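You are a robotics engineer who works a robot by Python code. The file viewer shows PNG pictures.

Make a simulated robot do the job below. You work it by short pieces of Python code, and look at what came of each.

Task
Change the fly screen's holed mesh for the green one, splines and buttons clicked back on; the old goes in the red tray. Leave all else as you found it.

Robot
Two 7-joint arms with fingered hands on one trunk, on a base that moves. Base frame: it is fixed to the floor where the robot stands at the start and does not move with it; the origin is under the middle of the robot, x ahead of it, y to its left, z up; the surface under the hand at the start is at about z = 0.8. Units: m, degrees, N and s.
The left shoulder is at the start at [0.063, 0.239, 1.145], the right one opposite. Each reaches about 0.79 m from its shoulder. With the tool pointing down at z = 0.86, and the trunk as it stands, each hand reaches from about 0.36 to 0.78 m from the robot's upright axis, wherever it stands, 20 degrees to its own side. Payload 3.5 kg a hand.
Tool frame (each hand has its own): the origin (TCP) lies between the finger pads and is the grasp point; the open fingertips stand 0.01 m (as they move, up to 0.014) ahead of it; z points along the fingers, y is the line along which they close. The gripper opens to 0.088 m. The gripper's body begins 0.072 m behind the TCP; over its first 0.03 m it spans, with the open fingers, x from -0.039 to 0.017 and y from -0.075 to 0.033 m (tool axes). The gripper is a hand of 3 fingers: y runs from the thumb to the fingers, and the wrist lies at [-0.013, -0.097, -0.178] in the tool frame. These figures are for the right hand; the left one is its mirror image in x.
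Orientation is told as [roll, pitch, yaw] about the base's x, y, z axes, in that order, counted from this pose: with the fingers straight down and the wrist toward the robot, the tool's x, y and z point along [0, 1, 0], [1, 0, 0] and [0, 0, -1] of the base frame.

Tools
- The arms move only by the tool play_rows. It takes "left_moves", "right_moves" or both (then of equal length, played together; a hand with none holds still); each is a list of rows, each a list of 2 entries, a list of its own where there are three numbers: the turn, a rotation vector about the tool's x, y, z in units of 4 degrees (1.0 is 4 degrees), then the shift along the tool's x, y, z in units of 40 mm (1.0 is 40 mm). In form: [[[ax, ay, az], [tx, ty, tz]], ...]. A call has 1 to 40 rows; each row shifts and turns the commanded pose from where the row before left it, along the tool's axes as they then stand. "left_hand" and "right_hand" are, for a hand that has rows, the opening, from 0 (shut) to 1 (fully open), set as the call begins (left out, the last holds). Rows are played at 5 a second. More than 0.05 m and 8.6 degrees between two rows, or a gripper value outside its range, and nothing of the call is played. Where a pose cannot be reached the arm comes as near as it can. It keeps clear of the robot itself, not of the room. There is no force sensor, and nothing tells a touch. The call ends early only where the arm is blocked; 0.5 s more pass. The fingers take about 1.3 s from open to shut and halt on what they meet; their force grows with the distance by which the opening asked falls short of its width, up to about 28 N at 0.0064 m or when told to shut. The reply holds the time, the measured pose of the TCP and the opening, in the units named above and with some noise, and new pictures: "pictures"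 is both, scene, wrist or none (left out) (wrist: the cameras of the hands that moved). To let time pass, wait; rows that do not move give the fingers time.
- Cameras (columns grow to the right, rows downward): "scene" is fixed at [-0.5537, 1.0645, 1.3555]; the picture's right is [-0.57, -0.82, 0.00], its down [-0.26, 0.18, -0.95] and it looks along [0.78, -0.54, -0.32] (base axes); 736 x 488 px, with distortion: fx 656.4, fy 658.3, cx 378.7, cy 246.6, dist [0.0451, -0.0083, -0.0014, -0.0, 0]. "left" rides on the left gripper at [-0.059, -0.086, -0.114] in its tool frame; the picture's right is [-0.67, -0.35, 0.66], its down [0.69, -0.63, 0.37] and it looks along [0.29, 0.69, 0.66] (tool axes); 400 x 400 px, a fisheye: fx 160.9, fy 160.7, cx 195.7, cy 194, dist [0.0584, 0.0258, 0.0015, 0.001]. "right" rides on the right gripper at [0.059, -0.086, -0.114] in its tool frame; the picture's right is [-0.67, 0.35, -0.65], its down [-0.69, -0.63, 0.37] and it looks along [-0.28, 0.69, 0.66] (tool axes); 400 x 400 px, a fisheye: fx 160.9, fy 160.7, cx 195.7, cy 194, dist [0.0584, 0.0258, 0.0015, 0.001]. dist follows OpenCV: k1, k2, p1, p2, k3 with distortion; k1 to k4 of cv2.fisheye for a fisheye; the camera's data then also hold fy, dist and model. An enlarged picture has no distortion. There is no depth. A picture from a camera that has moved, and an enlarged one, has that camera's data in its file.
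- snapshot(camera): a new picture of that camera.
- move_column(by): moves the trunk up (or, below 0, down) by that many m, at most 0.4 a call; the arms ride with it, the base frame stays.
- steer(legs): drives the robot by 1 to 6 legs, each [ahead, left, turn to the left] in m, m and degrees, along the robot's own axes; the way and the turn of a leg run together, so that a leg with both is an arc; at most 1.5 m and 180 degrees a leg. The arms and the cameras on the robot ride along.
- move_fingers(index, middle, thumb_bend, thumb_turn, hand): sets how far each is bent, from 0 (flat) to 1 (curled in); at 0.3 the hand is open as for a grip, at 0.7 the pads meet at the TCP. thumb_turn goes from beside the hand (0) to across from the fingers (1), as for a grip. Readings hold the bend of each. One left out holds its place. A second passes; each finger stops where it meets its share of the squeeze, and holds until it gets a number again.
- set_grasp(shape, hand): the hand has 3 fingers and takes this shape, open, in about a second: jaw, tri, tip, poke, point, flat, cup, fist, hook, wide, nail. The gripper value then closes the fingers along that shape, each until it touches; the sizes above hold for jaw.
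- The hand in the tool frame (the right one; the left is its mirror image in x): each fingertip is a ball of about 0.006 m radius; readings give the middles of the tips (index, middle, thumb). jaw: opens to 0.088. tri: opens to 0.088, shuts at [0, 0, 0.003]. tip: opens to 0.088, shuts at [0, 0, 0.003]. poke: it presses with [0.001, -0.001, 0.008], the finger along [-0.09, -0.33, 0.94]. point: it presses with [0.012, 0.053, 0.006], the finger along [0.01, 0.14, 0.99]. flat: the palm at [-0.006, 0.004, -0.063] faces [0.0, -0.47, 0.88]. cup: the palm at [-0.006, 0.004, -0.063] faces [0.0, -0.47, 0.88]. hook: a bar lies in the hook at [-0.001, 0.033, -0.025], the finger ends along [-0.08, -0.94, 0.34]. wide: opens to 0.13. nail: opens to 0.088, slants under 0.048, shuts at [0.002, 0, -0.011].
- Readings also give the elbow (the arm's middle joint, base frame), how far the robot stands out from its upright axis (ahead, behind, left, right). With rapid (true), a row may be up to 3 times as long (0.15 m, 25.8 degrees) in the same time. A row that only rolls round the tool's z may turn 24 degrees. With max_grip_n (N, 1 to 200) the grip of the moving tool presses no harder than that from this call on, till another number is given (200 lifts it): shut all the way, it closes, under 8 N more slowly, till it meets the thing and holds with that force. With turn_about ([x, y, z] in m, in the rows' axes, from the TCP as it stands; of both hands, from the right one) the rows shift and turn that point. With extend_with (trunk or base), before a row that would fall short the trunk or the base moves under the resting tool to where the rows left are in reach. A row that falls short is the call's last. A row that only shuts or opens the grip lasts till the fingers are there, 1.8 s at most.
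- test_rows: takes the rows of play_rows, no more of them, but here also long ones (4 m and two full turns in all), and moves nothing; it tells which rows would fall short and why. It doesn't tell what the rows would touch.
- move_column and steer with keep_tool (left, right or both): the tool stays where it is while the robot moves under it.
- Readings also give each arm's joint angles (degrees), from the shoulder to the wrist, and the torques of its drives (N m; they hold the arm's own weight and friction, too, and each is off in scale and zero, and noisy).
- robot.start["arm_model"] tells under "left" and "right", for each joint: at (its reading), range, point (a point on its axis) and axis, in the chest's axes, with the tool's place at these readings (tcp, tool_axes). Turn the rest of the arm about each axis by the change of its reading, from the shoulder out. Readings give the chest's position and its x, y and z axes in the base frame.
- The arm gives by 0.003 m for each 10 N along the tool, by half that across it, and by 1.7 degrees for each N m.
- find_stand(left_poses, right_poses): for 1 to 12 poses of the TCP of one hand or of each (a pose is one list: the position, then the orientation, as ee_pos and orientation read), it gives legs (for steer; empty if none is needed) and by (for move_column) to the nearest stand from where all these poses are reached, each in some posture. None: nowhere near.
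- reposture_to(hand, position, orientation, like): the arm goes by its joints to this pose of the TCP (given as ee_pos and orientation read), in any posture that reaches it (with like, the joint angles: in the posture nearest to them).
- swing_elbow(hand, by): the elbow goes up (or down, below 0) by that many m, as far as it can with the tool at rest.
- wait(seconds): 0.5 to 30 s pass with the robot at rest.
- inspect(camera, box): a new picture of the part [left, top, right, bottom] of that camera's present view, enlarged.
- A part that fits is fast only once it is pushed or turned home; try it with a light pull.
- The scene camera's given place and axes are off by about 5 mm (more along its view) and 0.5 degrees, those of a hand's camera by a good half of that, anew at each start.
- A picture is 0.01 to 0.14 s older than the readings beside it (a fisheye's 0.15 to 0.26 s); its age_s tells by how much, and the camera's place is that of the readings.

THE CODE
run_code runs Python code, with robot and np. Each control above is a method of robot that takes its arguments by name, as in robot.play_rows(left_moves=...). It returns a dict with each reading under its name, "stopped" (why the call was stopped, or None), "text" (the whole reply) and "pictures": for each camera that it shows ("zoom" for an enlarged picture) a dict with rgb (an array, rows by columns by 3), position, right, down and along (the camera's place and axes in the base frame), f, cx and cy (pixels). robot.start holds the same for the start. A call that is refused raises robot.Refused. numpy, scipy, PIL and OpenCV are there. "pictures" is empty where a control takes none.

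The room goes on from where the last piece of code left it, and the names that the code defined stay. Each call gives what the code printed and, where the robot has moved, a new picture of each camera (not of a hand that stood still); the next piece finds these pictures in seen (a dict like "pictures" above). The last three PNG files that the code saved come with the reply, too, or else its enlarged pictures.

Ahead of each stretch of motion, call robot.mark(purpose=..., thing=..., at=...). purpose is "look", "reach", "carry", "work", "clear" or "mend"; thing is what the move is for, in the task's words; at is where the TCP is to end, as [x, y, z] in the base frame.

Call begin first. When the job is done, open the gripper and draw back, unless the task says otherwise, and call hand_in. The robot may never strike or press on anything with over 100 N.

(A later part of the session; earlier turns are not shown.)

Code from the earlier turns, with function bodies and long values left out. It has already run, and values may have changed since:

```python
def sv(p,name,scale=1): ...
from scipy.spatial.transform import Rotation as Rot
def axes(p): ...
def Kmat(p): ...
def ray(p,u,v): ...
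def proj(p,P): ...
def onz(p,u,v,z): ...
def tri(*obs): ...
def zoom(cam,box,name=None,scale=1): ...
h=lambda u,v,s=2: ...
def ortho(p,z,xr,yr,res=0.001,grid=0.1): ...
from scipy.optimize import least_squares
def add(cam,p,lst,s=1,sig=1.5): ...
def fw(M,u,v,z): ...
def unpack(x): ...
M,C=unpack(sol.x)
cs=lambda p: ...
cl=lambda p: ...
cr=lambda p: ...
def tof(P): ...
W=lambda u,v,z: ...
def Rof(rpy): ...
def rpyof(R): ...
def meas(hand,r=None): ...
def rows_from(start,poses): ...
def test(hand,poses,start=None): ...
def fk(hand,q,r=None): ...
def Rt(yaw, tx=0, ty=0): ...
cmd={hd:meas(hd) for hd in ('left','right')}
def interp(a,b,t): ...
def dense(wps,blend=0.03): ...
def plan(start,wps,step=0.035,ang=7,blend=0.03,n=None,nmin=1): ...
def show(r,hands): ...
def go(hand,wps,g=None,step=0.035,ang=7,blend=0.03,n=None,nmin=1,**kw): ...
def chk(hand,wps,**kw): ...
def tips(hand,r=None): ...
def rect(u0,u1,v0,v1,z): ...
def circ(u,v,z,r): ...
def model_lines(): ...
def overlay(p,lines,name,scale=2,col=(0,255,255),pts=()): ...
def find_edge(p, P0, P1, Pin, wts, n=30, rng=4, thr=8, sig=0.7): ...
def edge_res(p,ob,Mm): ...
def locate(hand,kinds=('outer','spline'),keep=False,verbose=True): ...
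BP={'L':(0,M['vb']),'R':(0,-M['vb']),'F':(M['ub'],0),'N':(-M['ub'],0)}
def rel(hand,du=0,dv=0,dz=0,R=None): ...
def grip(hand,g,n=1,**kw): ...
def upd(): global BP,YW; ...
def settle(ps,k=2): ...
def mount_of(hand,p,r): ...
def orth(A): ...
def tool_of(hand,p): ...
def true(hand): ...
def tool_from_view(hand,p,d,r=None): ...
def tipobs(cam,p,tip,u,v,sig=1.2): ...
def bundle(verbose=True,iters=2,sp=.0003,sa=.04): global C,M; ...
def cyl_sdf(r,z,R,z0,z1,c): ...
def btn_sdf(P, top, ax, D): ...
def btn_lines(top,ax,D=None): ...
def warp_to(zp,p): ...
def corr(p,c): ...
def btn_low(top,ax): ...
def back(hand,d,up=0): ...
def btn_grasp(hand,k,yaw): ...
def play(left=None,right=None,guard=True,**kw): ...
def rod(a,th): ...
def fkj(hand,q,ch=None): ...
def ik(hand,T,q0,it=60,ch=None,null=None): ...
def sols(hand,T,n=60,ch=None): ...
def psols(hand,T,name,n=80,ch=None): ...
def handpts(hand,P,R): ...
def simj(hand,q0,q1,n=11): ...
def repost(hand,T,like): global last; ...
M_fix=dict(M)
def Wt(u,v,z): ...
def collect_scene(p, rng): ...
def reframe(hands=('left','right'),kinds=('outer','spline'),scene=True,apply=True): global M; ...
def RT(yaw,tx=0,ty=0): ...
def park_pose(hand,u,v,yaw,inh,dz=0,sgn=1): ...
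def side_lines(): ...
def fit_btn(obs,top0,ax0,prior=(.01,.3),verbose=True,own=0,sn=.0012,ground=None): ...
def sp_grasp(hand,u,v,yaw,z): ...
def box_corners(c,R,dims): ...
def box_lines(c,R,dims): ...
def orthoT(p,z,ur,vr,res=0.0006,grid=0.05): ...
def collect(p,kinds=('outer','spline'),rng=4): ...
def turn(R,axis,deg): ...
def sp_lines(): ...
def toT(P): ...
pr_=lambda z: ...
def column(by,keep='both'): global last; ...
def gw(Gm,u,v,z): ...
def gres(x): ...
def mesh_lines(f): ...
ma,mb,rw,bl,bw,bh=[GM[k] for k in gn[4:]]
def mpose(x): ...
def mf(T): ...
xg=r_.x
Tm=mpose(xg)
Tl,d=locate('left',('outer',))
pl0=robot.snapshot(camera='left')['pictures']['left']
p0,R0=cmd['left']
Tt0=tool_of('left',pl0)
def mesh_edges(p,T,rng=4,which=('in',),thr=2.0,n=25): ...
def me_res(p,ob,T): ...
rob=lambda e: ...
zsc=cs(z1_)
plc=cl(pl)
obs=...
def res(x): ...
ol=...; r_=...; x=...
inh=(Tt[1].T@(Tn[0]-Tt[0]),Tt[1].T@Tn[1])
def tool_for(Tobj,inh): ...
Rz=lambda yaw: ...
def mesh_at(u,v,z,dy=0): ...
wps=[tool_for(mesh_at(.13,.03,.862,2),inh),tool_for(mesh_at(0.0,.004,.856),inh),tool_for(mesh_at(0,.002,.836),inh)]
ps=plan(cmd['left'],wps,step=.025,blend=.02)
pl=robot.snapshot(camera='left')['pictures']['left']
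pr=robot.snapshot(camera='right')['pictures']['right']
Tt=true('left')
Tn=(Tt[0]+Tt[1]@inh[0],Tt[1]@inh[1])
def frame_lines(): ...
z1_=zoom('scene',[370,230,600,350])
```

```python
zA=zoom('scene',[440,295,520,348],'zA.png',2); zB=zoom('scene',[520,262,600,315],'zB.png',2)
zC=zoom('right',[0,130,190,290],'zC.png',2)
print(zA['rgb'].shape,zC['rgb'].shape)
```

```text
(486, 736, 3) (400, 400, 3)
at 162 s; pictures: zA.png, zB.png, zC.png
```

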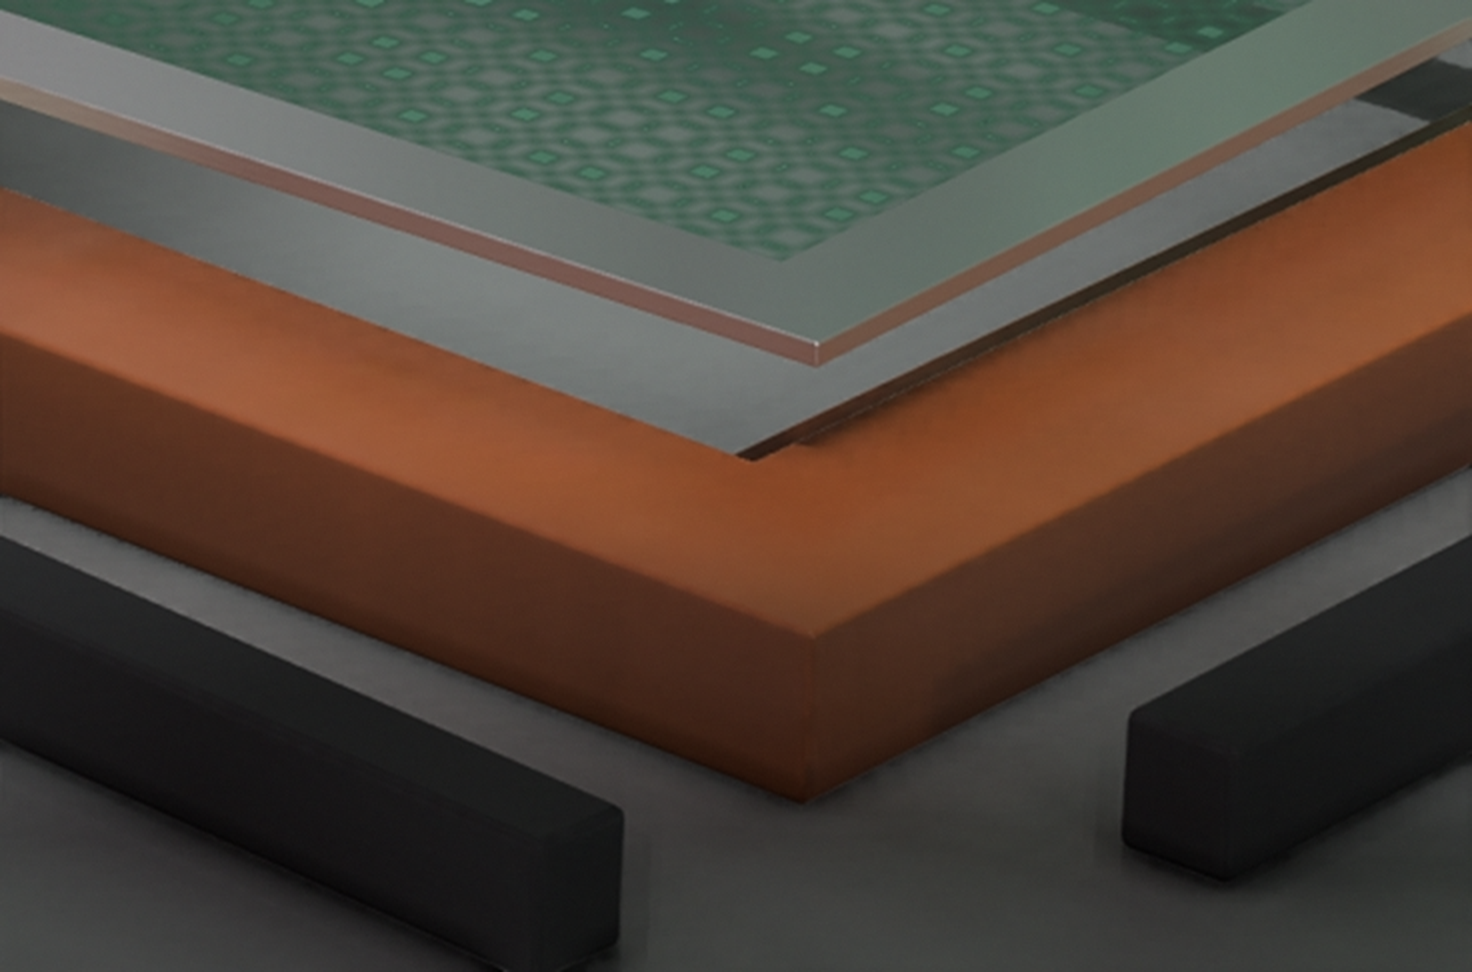

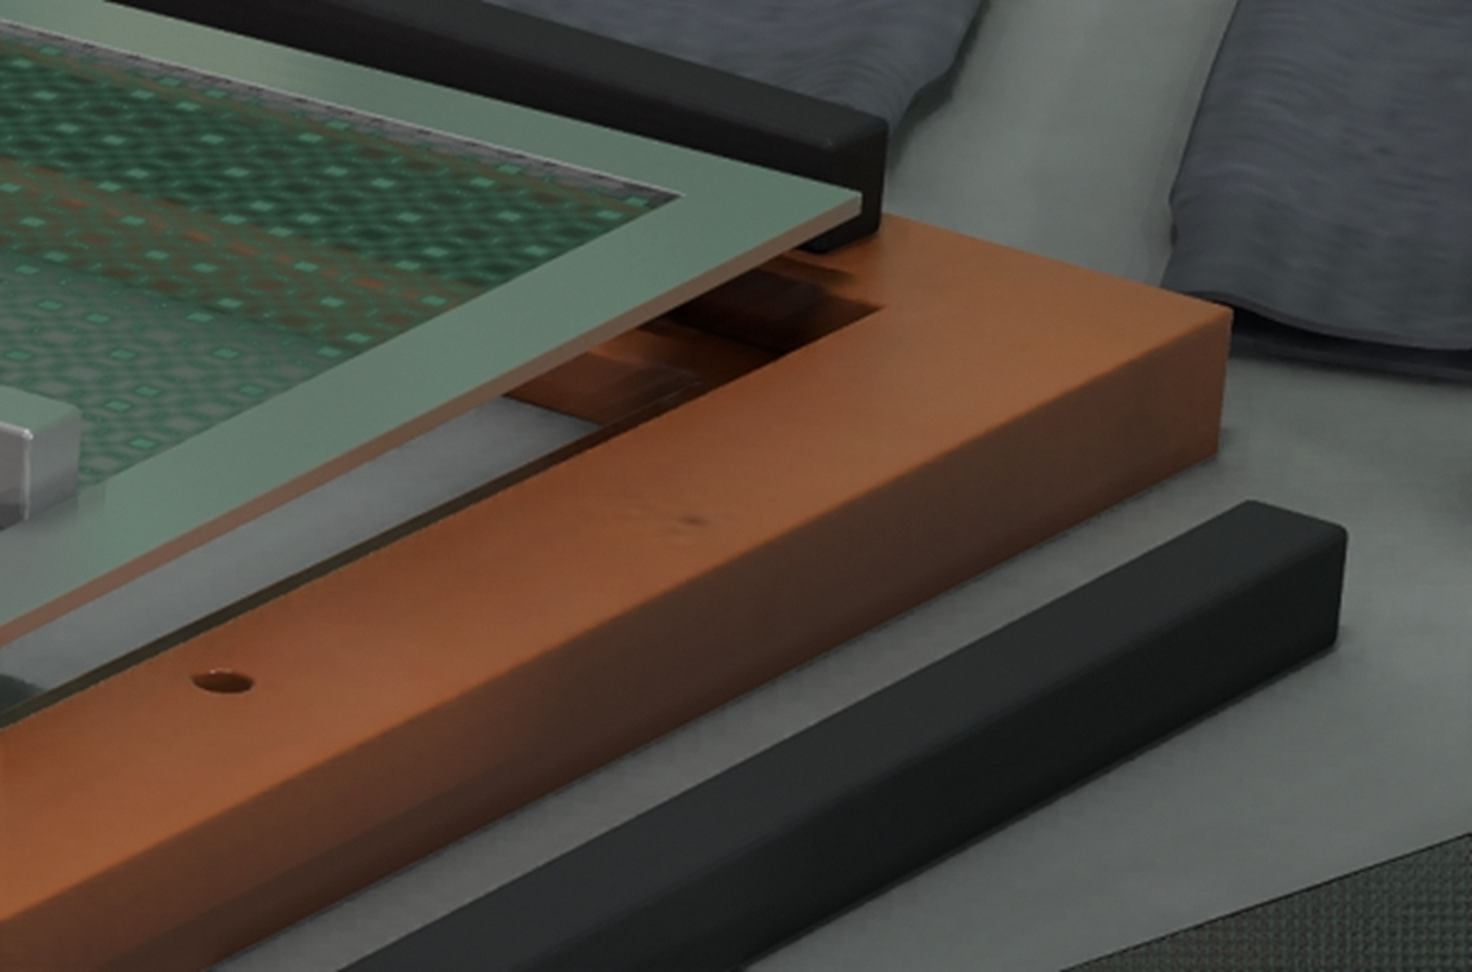

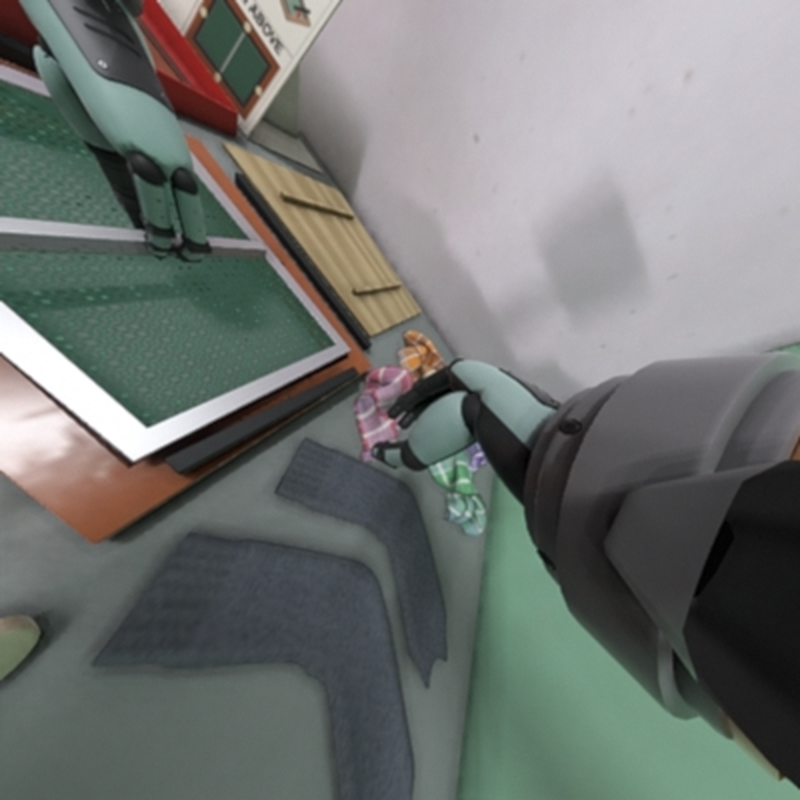

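```python
def fit_mesh(x0,spts,hands,verbose=True,pri=None):
    # spts: (pic,uv,'m'|'f',P,sigma); hands: {hand: raw snapshot}
    hs=list(hands); x=np.r_[x0[:6],np.zeros(3+6*len(hs))]
    def mk(x): m=dict(M); m['x0']+=x[6]; m['y0']+=x[7]; m['yaw']+=x[8]; return m
    def rs(x):
        f=mf(mpose(x)); m=mk(x)
        return np.concatenate([(proj(p_,f(*P) if k=='m' else fw(m,*P))[0]-np.array(uv))/s for p_,uv,k,P,s in spts]) if spts else np.zeros(0)
    cam=lambda x,i:corr(hands[hs[i]],C[hs[i]]+x[9+6*i:15+6*i])
    for rng in (5,3,2):
        om=[mesh_edges(cam(x,i),mpose(x),rng) for i in range(len(hs))]; of=[collect(cam(x,i),('outer',),rng=max(rng,3)) for i in range(len(hs))]
        def res(x):
            r=[rs(x),x[6:9]/[.002,.002,.01]]
            for i in range(len(hs)):
                c=cam(x,i); d=x[9+6*i:15+6*i]
                r+=[.5*rob(me_res(c,om[i],mpose(x))/.35),.6*rob(edge_res(c,of[i],mk(x))/.3),d[:3]/np.radians(.15),d[3:]/.0012]
            return np.concatenate(r)
        x=least_squares(res,x,x_scale=.001).x
    m=mk(x); c,s=np.cos(m['yaw']),np.sin(m['yaw']); d=x[:2]-[m['x0'],m['y0']]
    T=mpose(x); tool={hd:tool_from_view(hd,hands[hd],x[9+6*i:15+6*i]) for i,hd in enumerate(hs)}
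    if verbose:
        print('mesh in frame mm',np.round([1000*(c*d[0]+s*d[1]),1000*(-s*d[0]+c*d[1])],2),'z',round(x[2],4),'yaw',round(np.degrees(x[3]-m['yaw']),2),'tilt',np.round(np.degrees(x[4:6]),2),'frame d',np.round([x[6]*1000,x[7]*1000,np.degrees(x[8])],2))
        print('pts',np.round(rs(x),1)); print([(hs[i],len(om[i]),np.round(np.median(np.abs(me_res(cam(x,i),om[i],T))),2),len(of[i]),np.round(x[12+6*i:15+6*i]*1000,1)) for i in range(len(hs))])
    return x,T,m,tool,[cam(x,i) for i in range(len(hs))]
a_,b_,A_,B_,zt=M['a'],M['b'],M['A'],M['B'],M['z1']
A=cs(zA);B=cs(zB); Z=cs(z1_)
sp=[(A,h(817,343),'m',(-ma,mb,0),1.5),(A,h(783,262),'m',(-ma+rw,mb-rw,0),2.5),(A,h(755,461),'f',(-a_,b_,zt),1.5),(A,h(813,636),'f',(-A_,B_,zt),2),
 (B,h(860,192),'m',(-ma,-mb,0),1.5),(B,h(685,196),'m',(-ma+rw,-mb+rw,0),2),(B,h(885,308),'f',(-a_,-b_,zt),1.5),(B,h(1231,311),'f',(-A_,-B_,zt),2),(B,h(222,681),'f',(*BP['N'],zt),2),(B,h(29,434),'m',(-bl,bw,bh),2.5),(B,h(78,410),'m',(-bl,-bw,bh),2.5),(Z,h(408,583),'f',(*BP['L'],zt),1),(Z,h(50,484),'f',(A_,B_,zt),1)]
x0=np.r_[Tn[0],M['yaw']+.02,0,0]
x,Tn2,m_,tool,cams=fit_mesh(x0,sp,{'left':pl,'right':pr})
overlay(cams[0],mesh_lines(mf(Tn2))+frame_lines(),'o2.png',3); overlay(cams[1],mesh_lines(mf(Tn2))+frame_lines(),'o3.png',3); overlay(Z,mesh_lines(mf(Tn2))+frame_lines(),'o1.png',2)
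```

```text
mesh in frame mm [-2.3   3.39] z 0.8361 yaw 1.87 tilt [0.18 0.46] frame d [-0.47 -0.58 -0.13]
pts [ 0.1  0.1 -0.5 -0.3 -0.  -0.7  0.2  0.2  0.3  0.8 -0.9  0.1 -1.7  0.4  1.4 -0.2 -0.2  0.3  0.  -0.2  0.3 -0.3  1.   0.  -0.3 -1.2]
[('left', 89, np.float64(0.12), 40, array([ 1.2, -2.6, -0.4])), ('right', 81, np.float64(0.1), 31, array([-0.1, -0.2, -0.1]))]
at 162 s; pictures: o2.png, o3.png, o1.png
```

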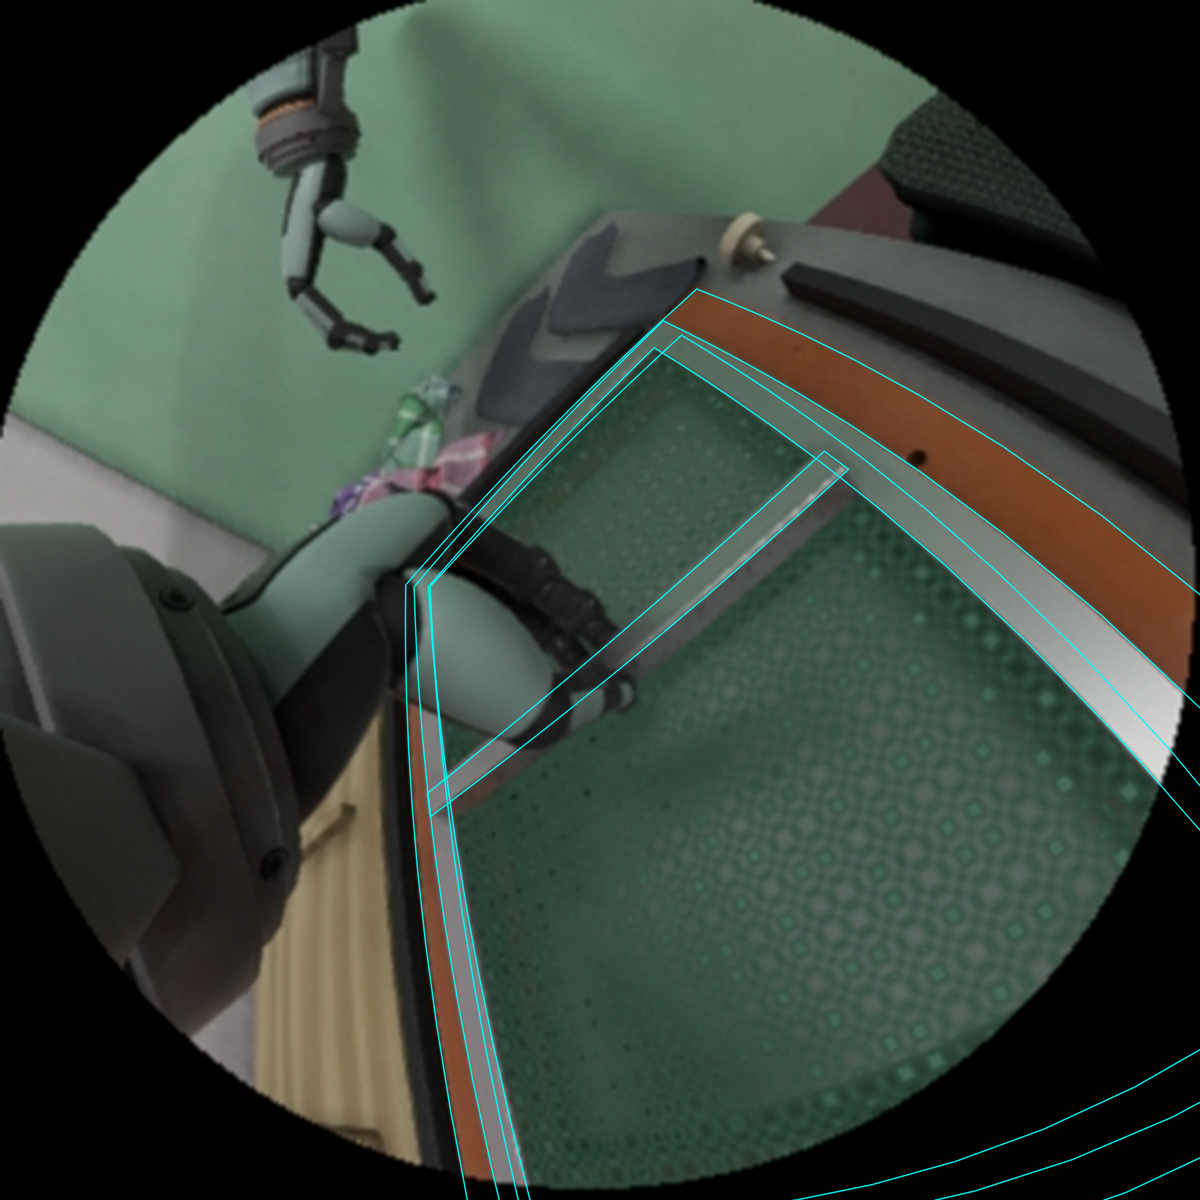

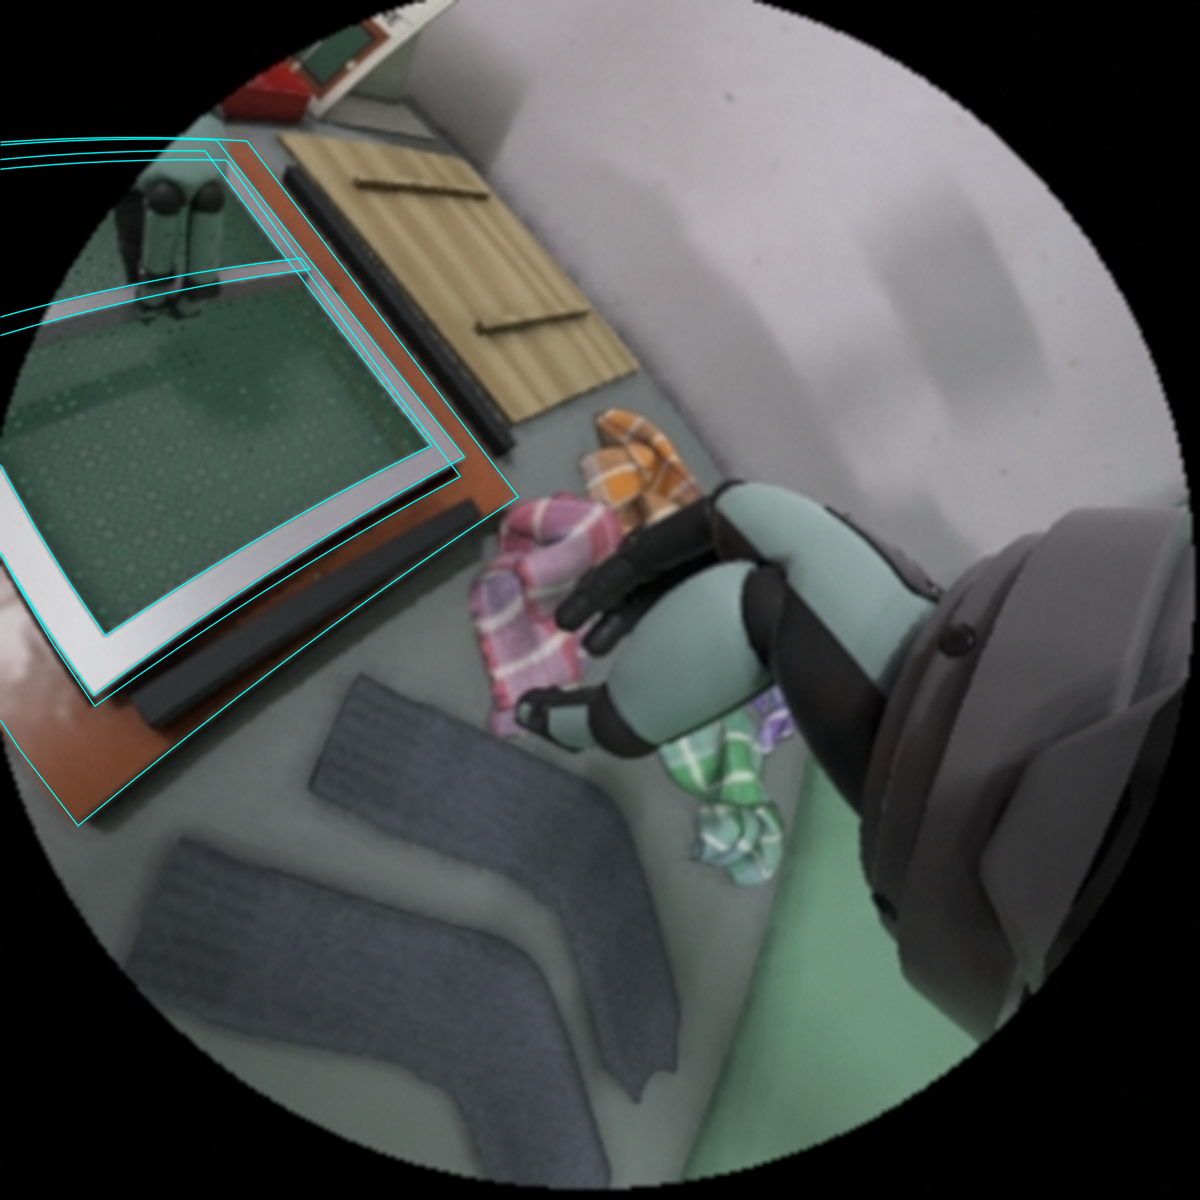

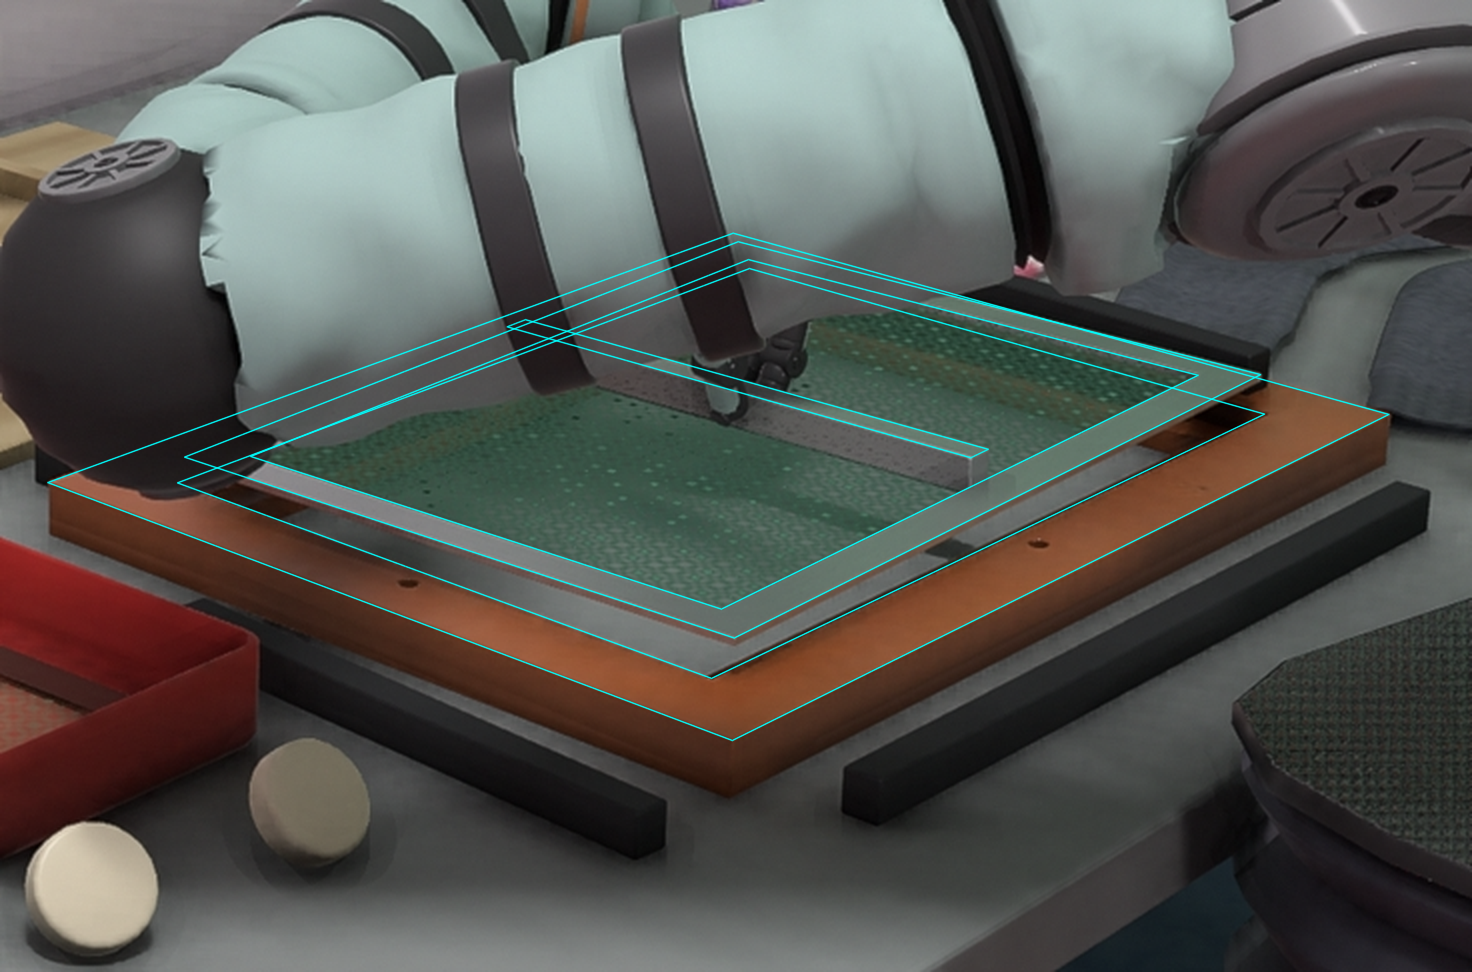

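```python
M.update(m_); upd()
def shift_cmd(hand,Tnow,Tgoal):
    dR=Tgoal[1]@Tnow[1].T; p,R=cmd[hand]
    return Tgoal[0]+dR@(p-Tnow[0]),dR@R
g=shift_cmd('left',Tn2,mesh_at(0,0,.827))
ps=plan(cmd['left'],[g],n=3)
play(left=settle(ps))
pl=robot.snapshot(camera='left')['pictures']['left']; pr=robot.snapshot(camera='right')['pictures']['right']
zA=zoom('scene',[440,295,520,348],'zA.png',2); zB=zoom('scene',[520,262,600,315],'zB.png',2); zC=zoom('scene',[385,270,465,323],'zC.png',2)
```

```text
left uvz [ 0.0019 -0.0027  0.833 ] rpy [-1.4, -3.2, -77.8] err_mm [-0.2 -0.9 -0.6] rot [-0.   0.3  0.1] w 0.0051 
  tips [[-0.006, 0.0079, 0.0043], [0.0101, 0.0084, 0.0037], [-0.0018, -0.0104, 0.002]] 
  q [57.1, 59.8, -45.6, 121.6, -116.2, 68.3, 148.5] tq [10.76, 5.3, 6.79, 2.17, 0.12, -0.35, 0.12] elb [0.2891, 0.4509, 0.9713]
t 163.2 stopped None chest [0.0434, -0.0138, 1.0749]
at 163 s; pictures: scene, left, zA.png, zB.png, zC.png
```

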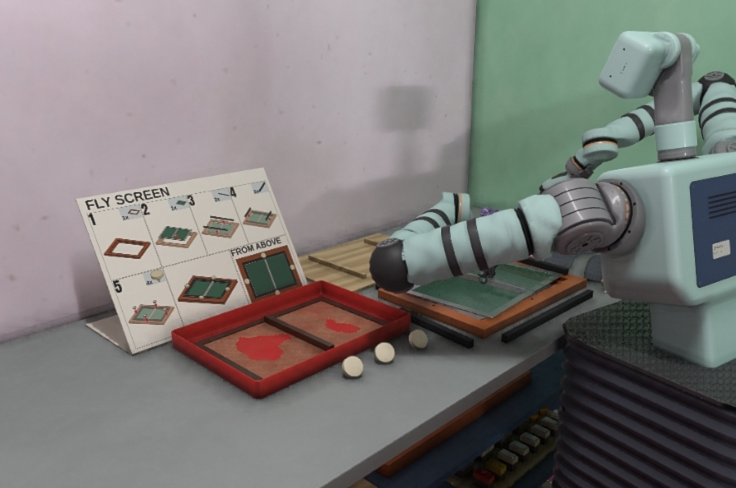

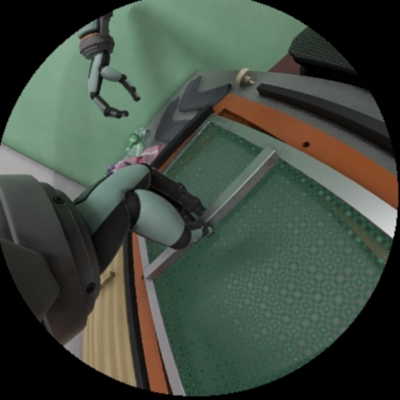

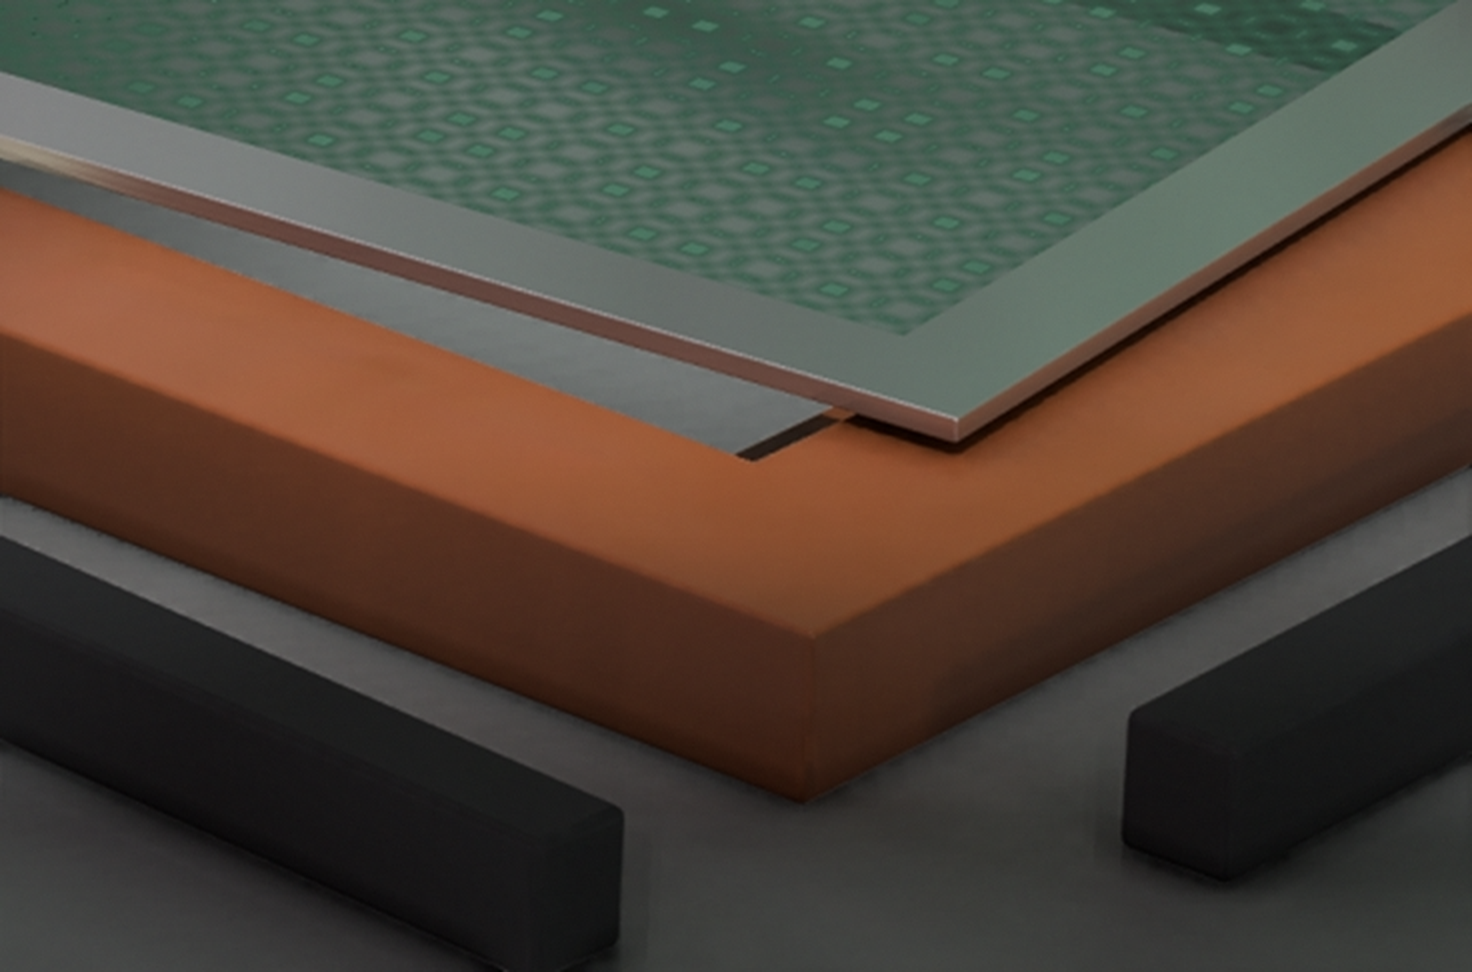

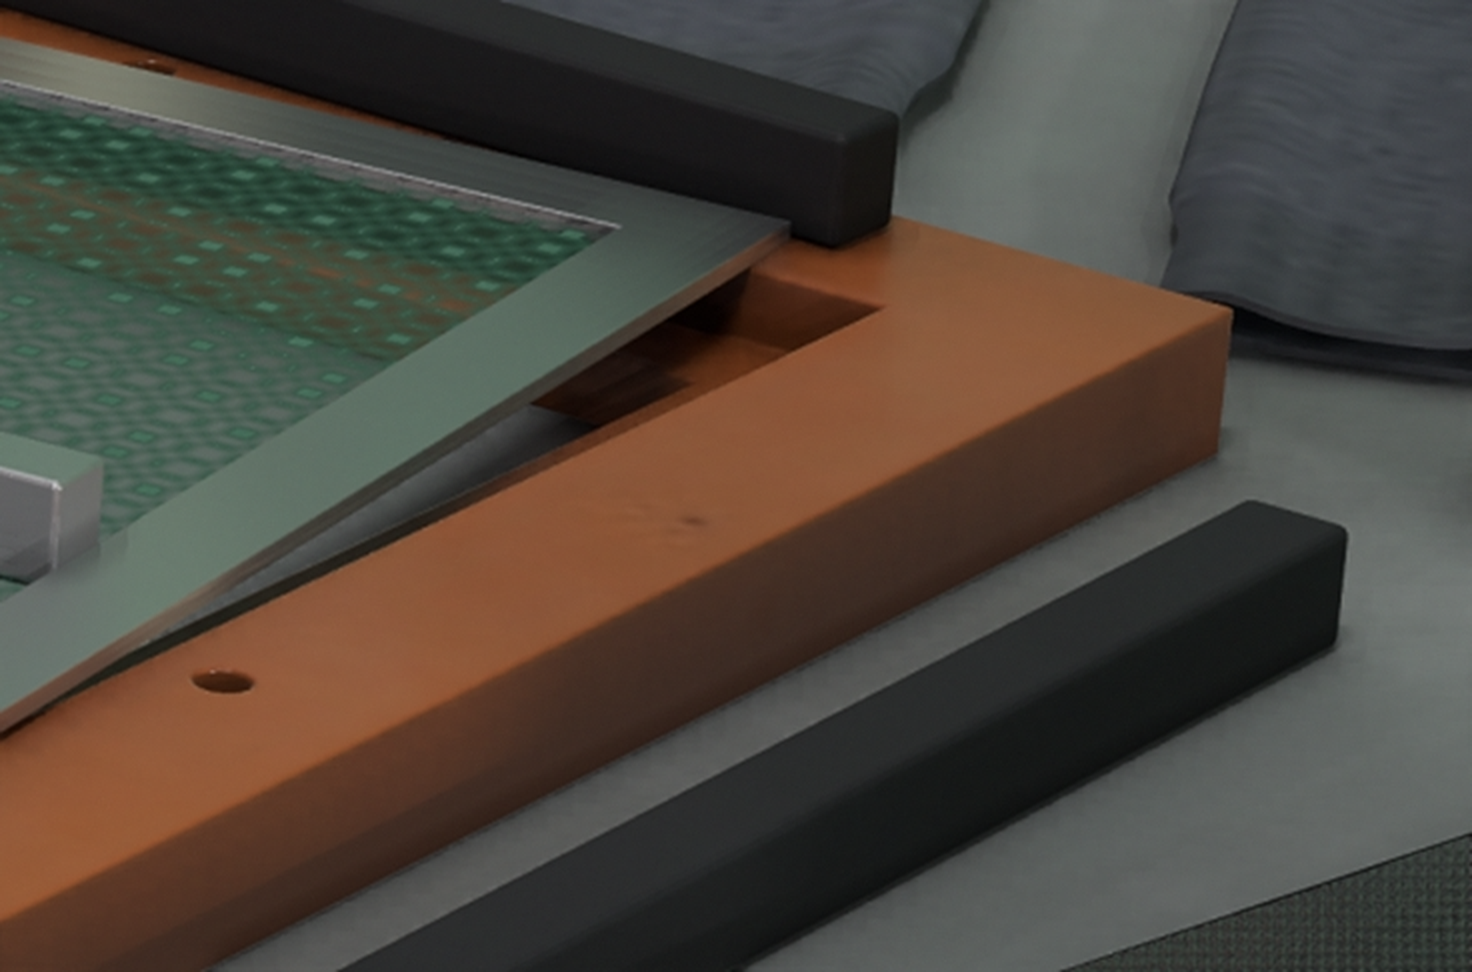

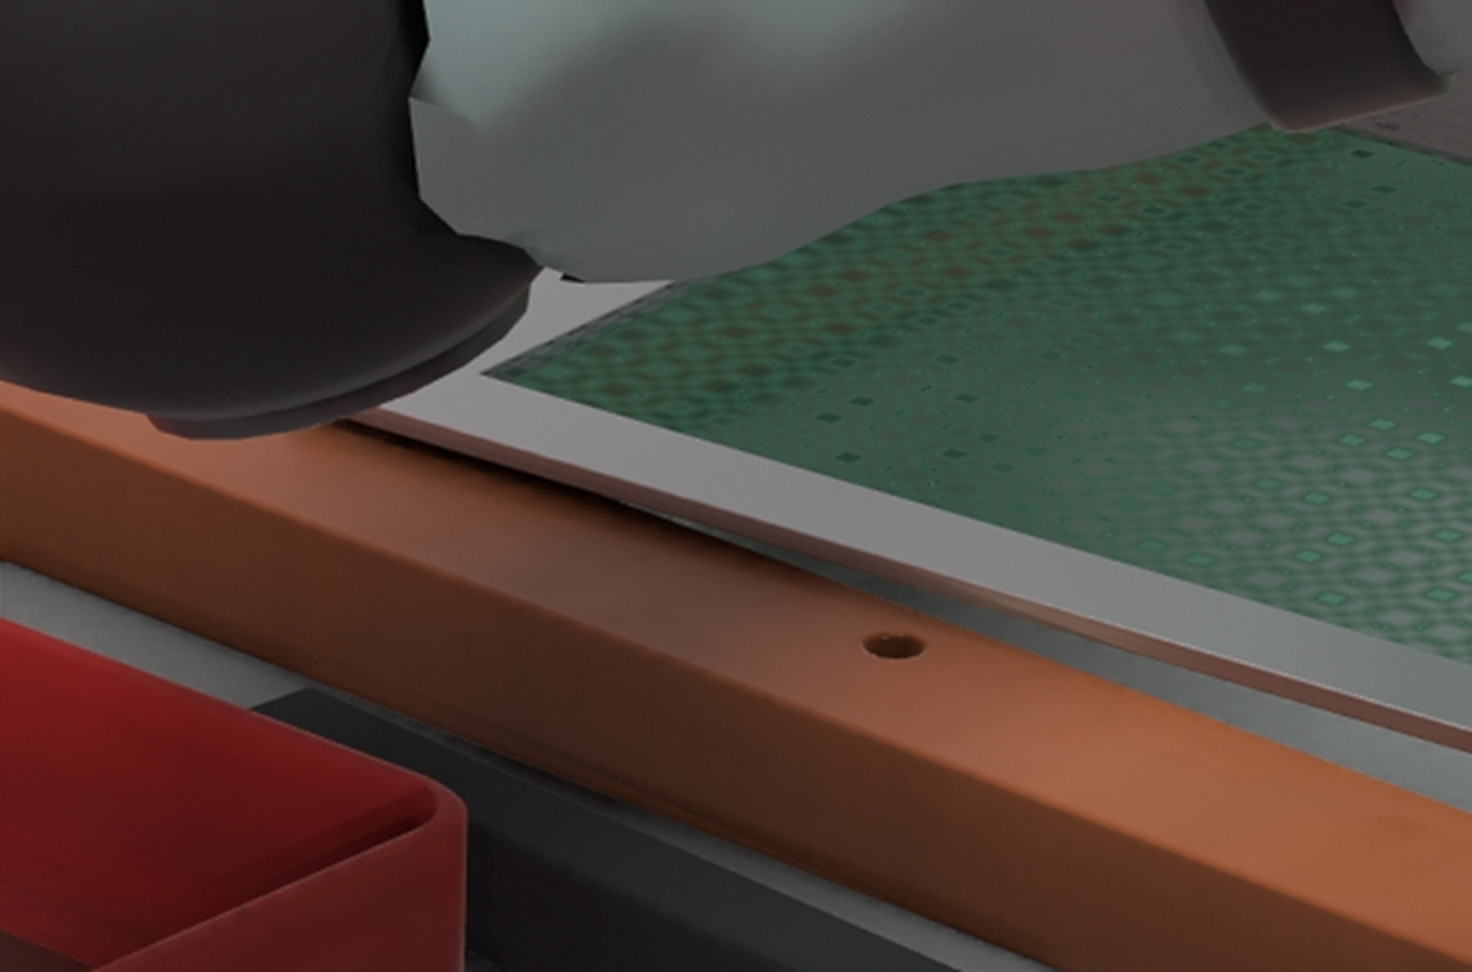

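```python
A=cs(zA);B=cs(zB);Cc=cs(zC)
spf=lambda A,B,Cc:[(A,h(755,461),'f',(-a_,b_,zt),1.5),(A,h(813,636),'f',(-A_,B_,zt),2),(B,h(885,308),'f',(-a_,-b_,zt),1.5),(B,h(1231,311),'f',(-A_,-B_,zt),2),(B,h(222,681),'f',(*BP['N'],zt),2),(Cc,h(893,645),'f',(*BP['L'],zt),2)]
sp=spf(A,B,Cc)+[(A,h(957,419),'m',(-ma,mb,0),1.5),(A,h(903,336),'m',(-ma+rw,mb-rw,0),2.5),(B,h(790,220),'m',(-ma,-mb,0),1.5),(B,h(622,227),'m',(-ma+rw,-mb+rw,0),2),(B,h(56,486),'m',(-bl,bw,bh),2.5),(B,h(100,461),'m',(-bl,-bw,bh),2.5),(Cc,h(481,374),'m',(ma-rw,mb-rw,0),2)]
x0=np.r_[W(0,0,.826),M['yaw']+.1,0,0]
x,Tn2,m_,tool,cams=fit_mesh(x0,sp,{})
x,Tn2,m_,tool,cams=fit_mesh(x,sp,{'left':pl,'right':pr})
overlay(cams[0],mesh_lines(mf(Tn2))+frame_lines(),'o2.png',3); overlay(cams[1],mesh_lines(mf(Tn2))+frame_lines(),'o3.png',3)
Tt=tool['left']; print(Tt[1].T@(Tn2[0]-Tt[0]),Rot.from_matrix(np.diag([1,-1,-1])@Tt[1].T@Tn2[1]).as_rotvec(degrees=True))
zl=zoom('left',[160,180,250,270],'zl.png',2)
```

```text
mesh in frame mm [ 0.18 -0.22] z 0.8268 yaw 6.26 tilt [0.29 0.01] frame d [-0.03  0.04 -0.03]
pts [-0.3 -0.7 -0.1  0.2 -1.6  0.5  1.5 -0.  -0.3  0.4  1.5  0.1 -0.2  0.2 -0.2 -0.1  0.3  0.4 -0.9 -0.1  0.5 -0.4  0.4 -0.5  0.1  0.1]
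[]
mesh in frame mm [-0.22  0.65] z 0.8272 yaw 6.34 tilt [ 0.36 -0.06] frame d [-0.04  0.02 -0.04]
pts [-0.4 -0.7 -0.2  0.2 -1.5  0.6  1.6 -0.  -0.3  0.4  1.5  0.1  0.1  0.1 -0.1 -0.2 -0.2  0.9 -1.3  0.2  0.5 -0.3  0.4 -0.4 -0.3 -0.5]
[('left', 89, np.float64(0.1), 51, array([-0.1, -2.6,  0.6])), ('right', 83, np.float64(0.1), 31, array([-0.5,  0.1, -0.7]))]
[ 0.     -0.0059  0.0062] [ 3.593  -1.5981  3.4932]
at 163 s; pictures: o2.png, o3.png, zl.png
```

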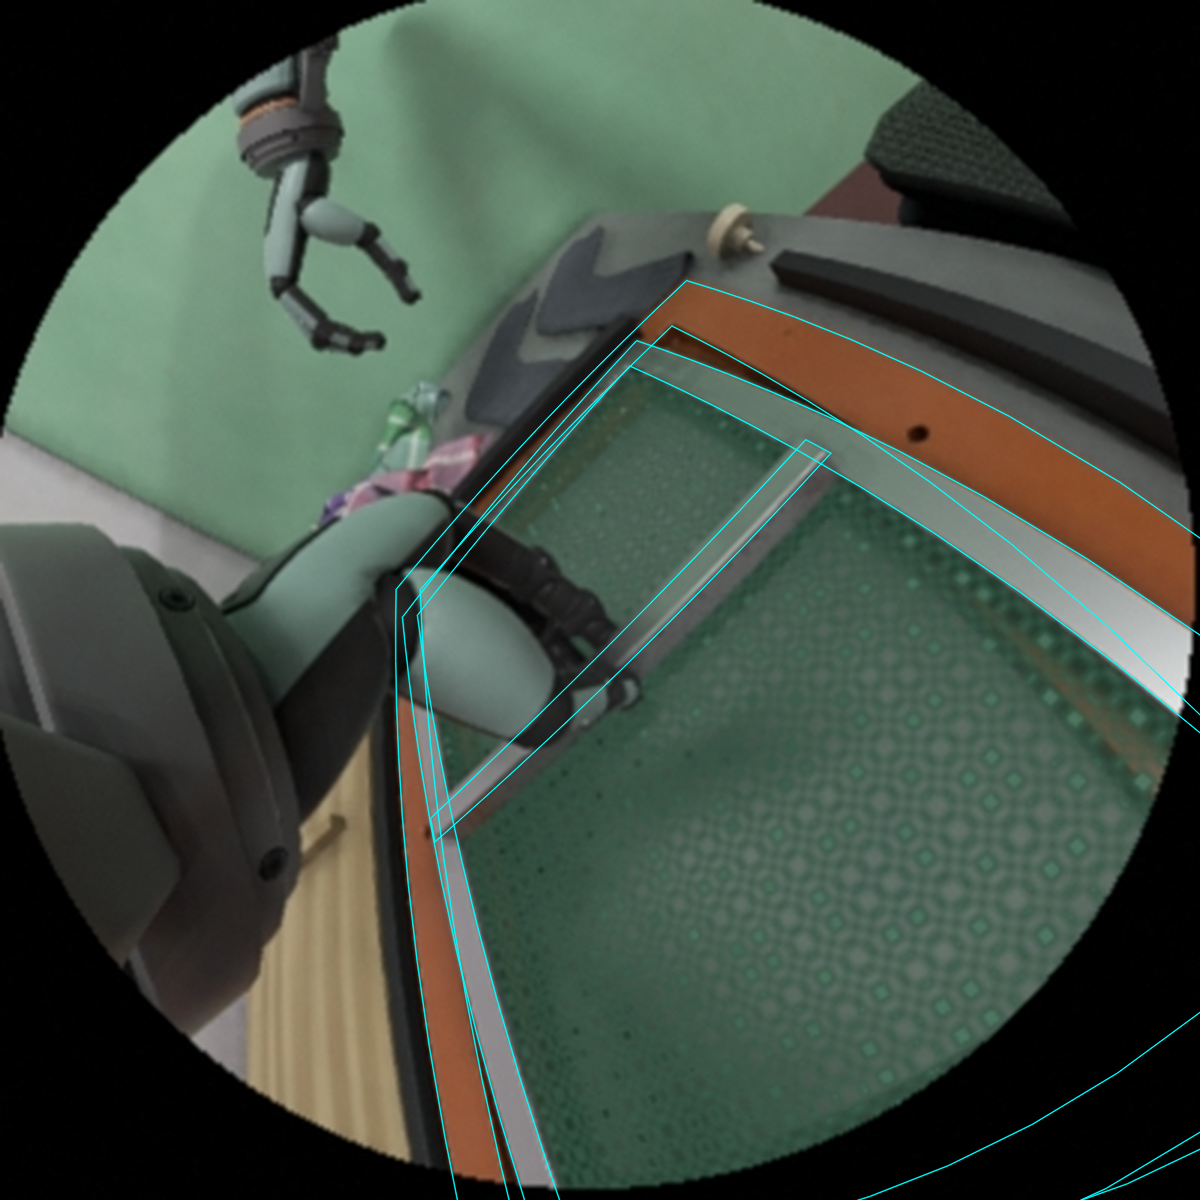

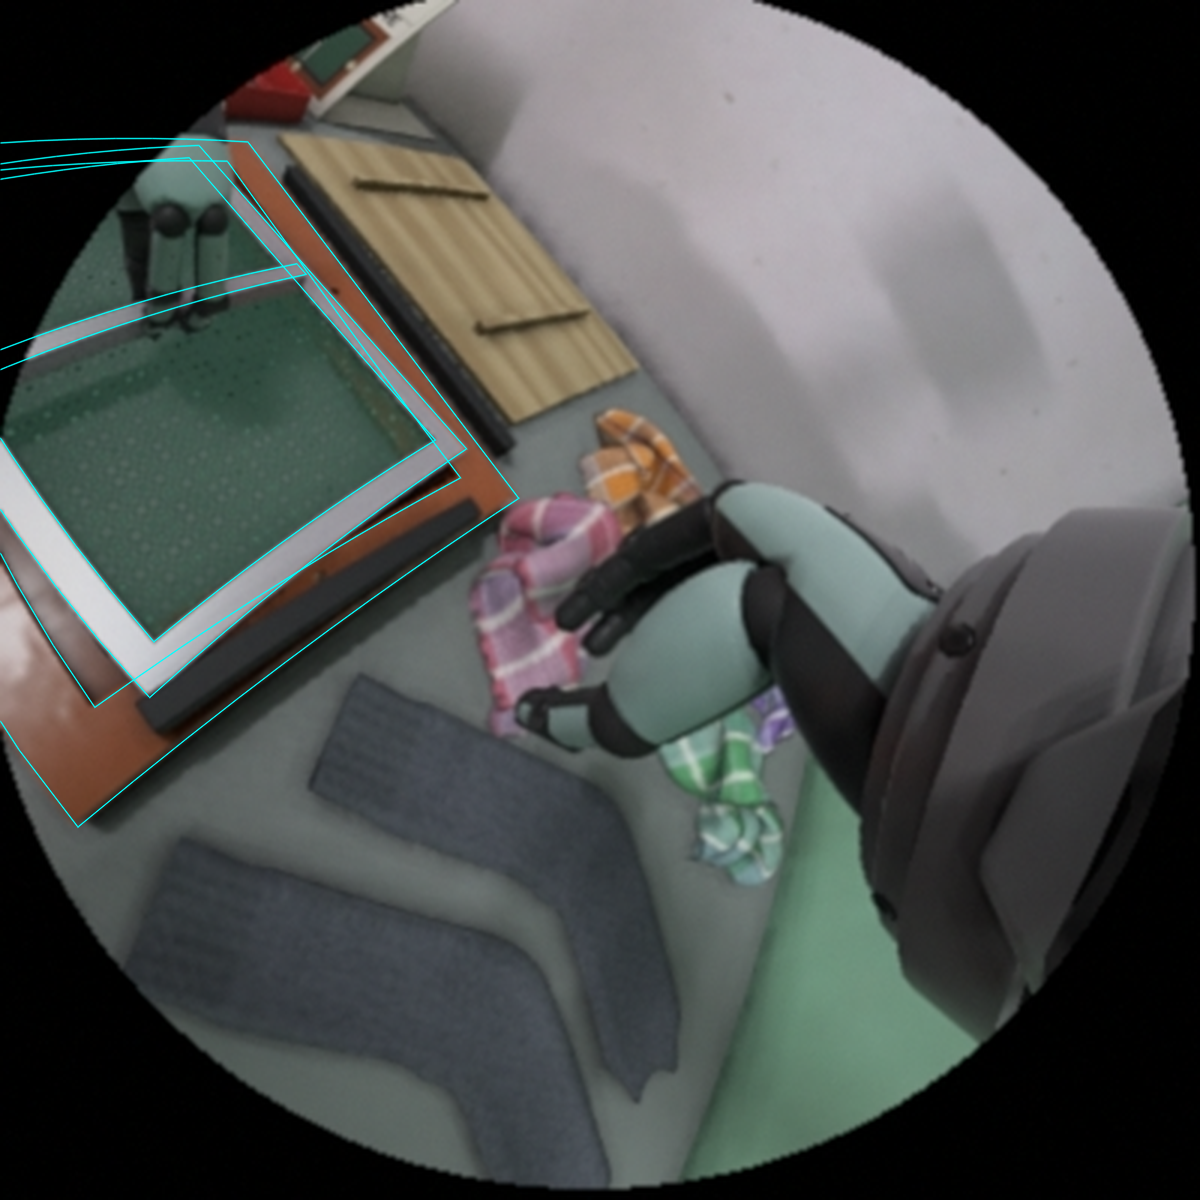

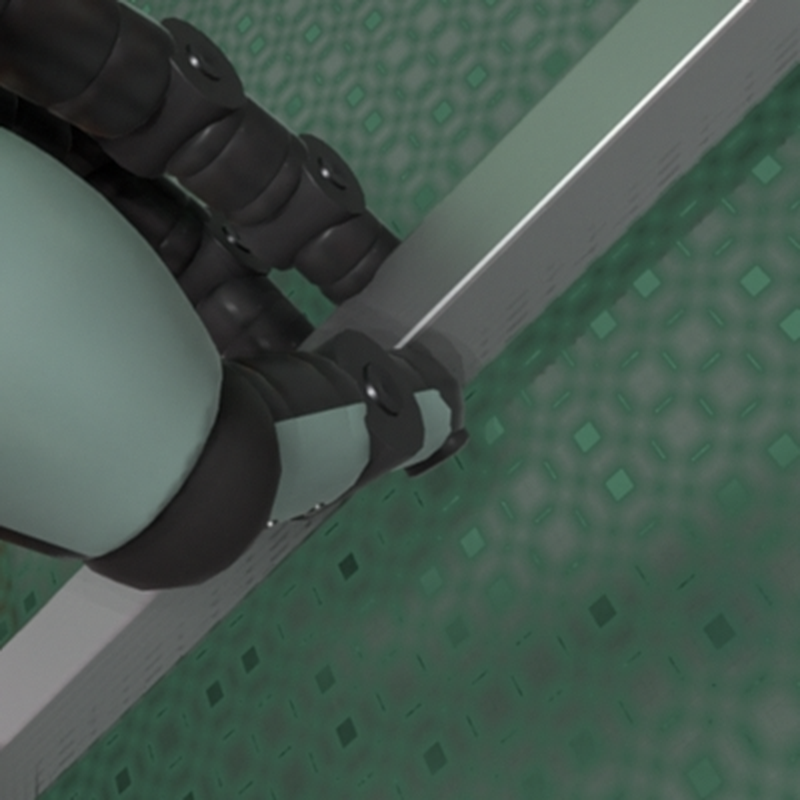

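```python
M.update(m_); upd()
g=shift_cmd('left',Tn2,mesh_at(0,0,.8265))
ps=plan(cmd['left'],[g],n=4)
play(left=settle(ps))
pl=robot.snapshot(camera='left')['pictures']['left']; pr=robot.snapshot(camera='right')['pictures']['right']
zA=zoom('scene',[440,295,520,348],'zA.png',2); zB=zoom('scene',[520,262,600,315],'zB.png',2); zC=zoom('scene',[385,270,465,323],'zC.png',2)
```

```text
left uvz [ 0.0022 -0.0041  0.8334] rpy [-1.2, -3.5, -84.3] err_mm [ 0.2 -1.4  0.4] rot [ 0.1  0.1 -0. ] w 0.0051 
  tips [[-0.006, 0.0079, 0.0043], [0.0101, 0.0084, 0.0037], [-0.0018, -0.0104, 0.002]] 
  q [58.4, 59.1, -46.3, 119.0, -110.8, 69.5, 139.1] tq [10.85, 5.86, 6.76, 1.9, 0.22, -0.31, 0.05] elb [0.2925, 0.449, 0.9761]
t 164.7 stopped None chest [0.0434, -0.0138, 1.0749]
at 165 s; pictures: scene, left, zA.png, zB.png, zC.png
```

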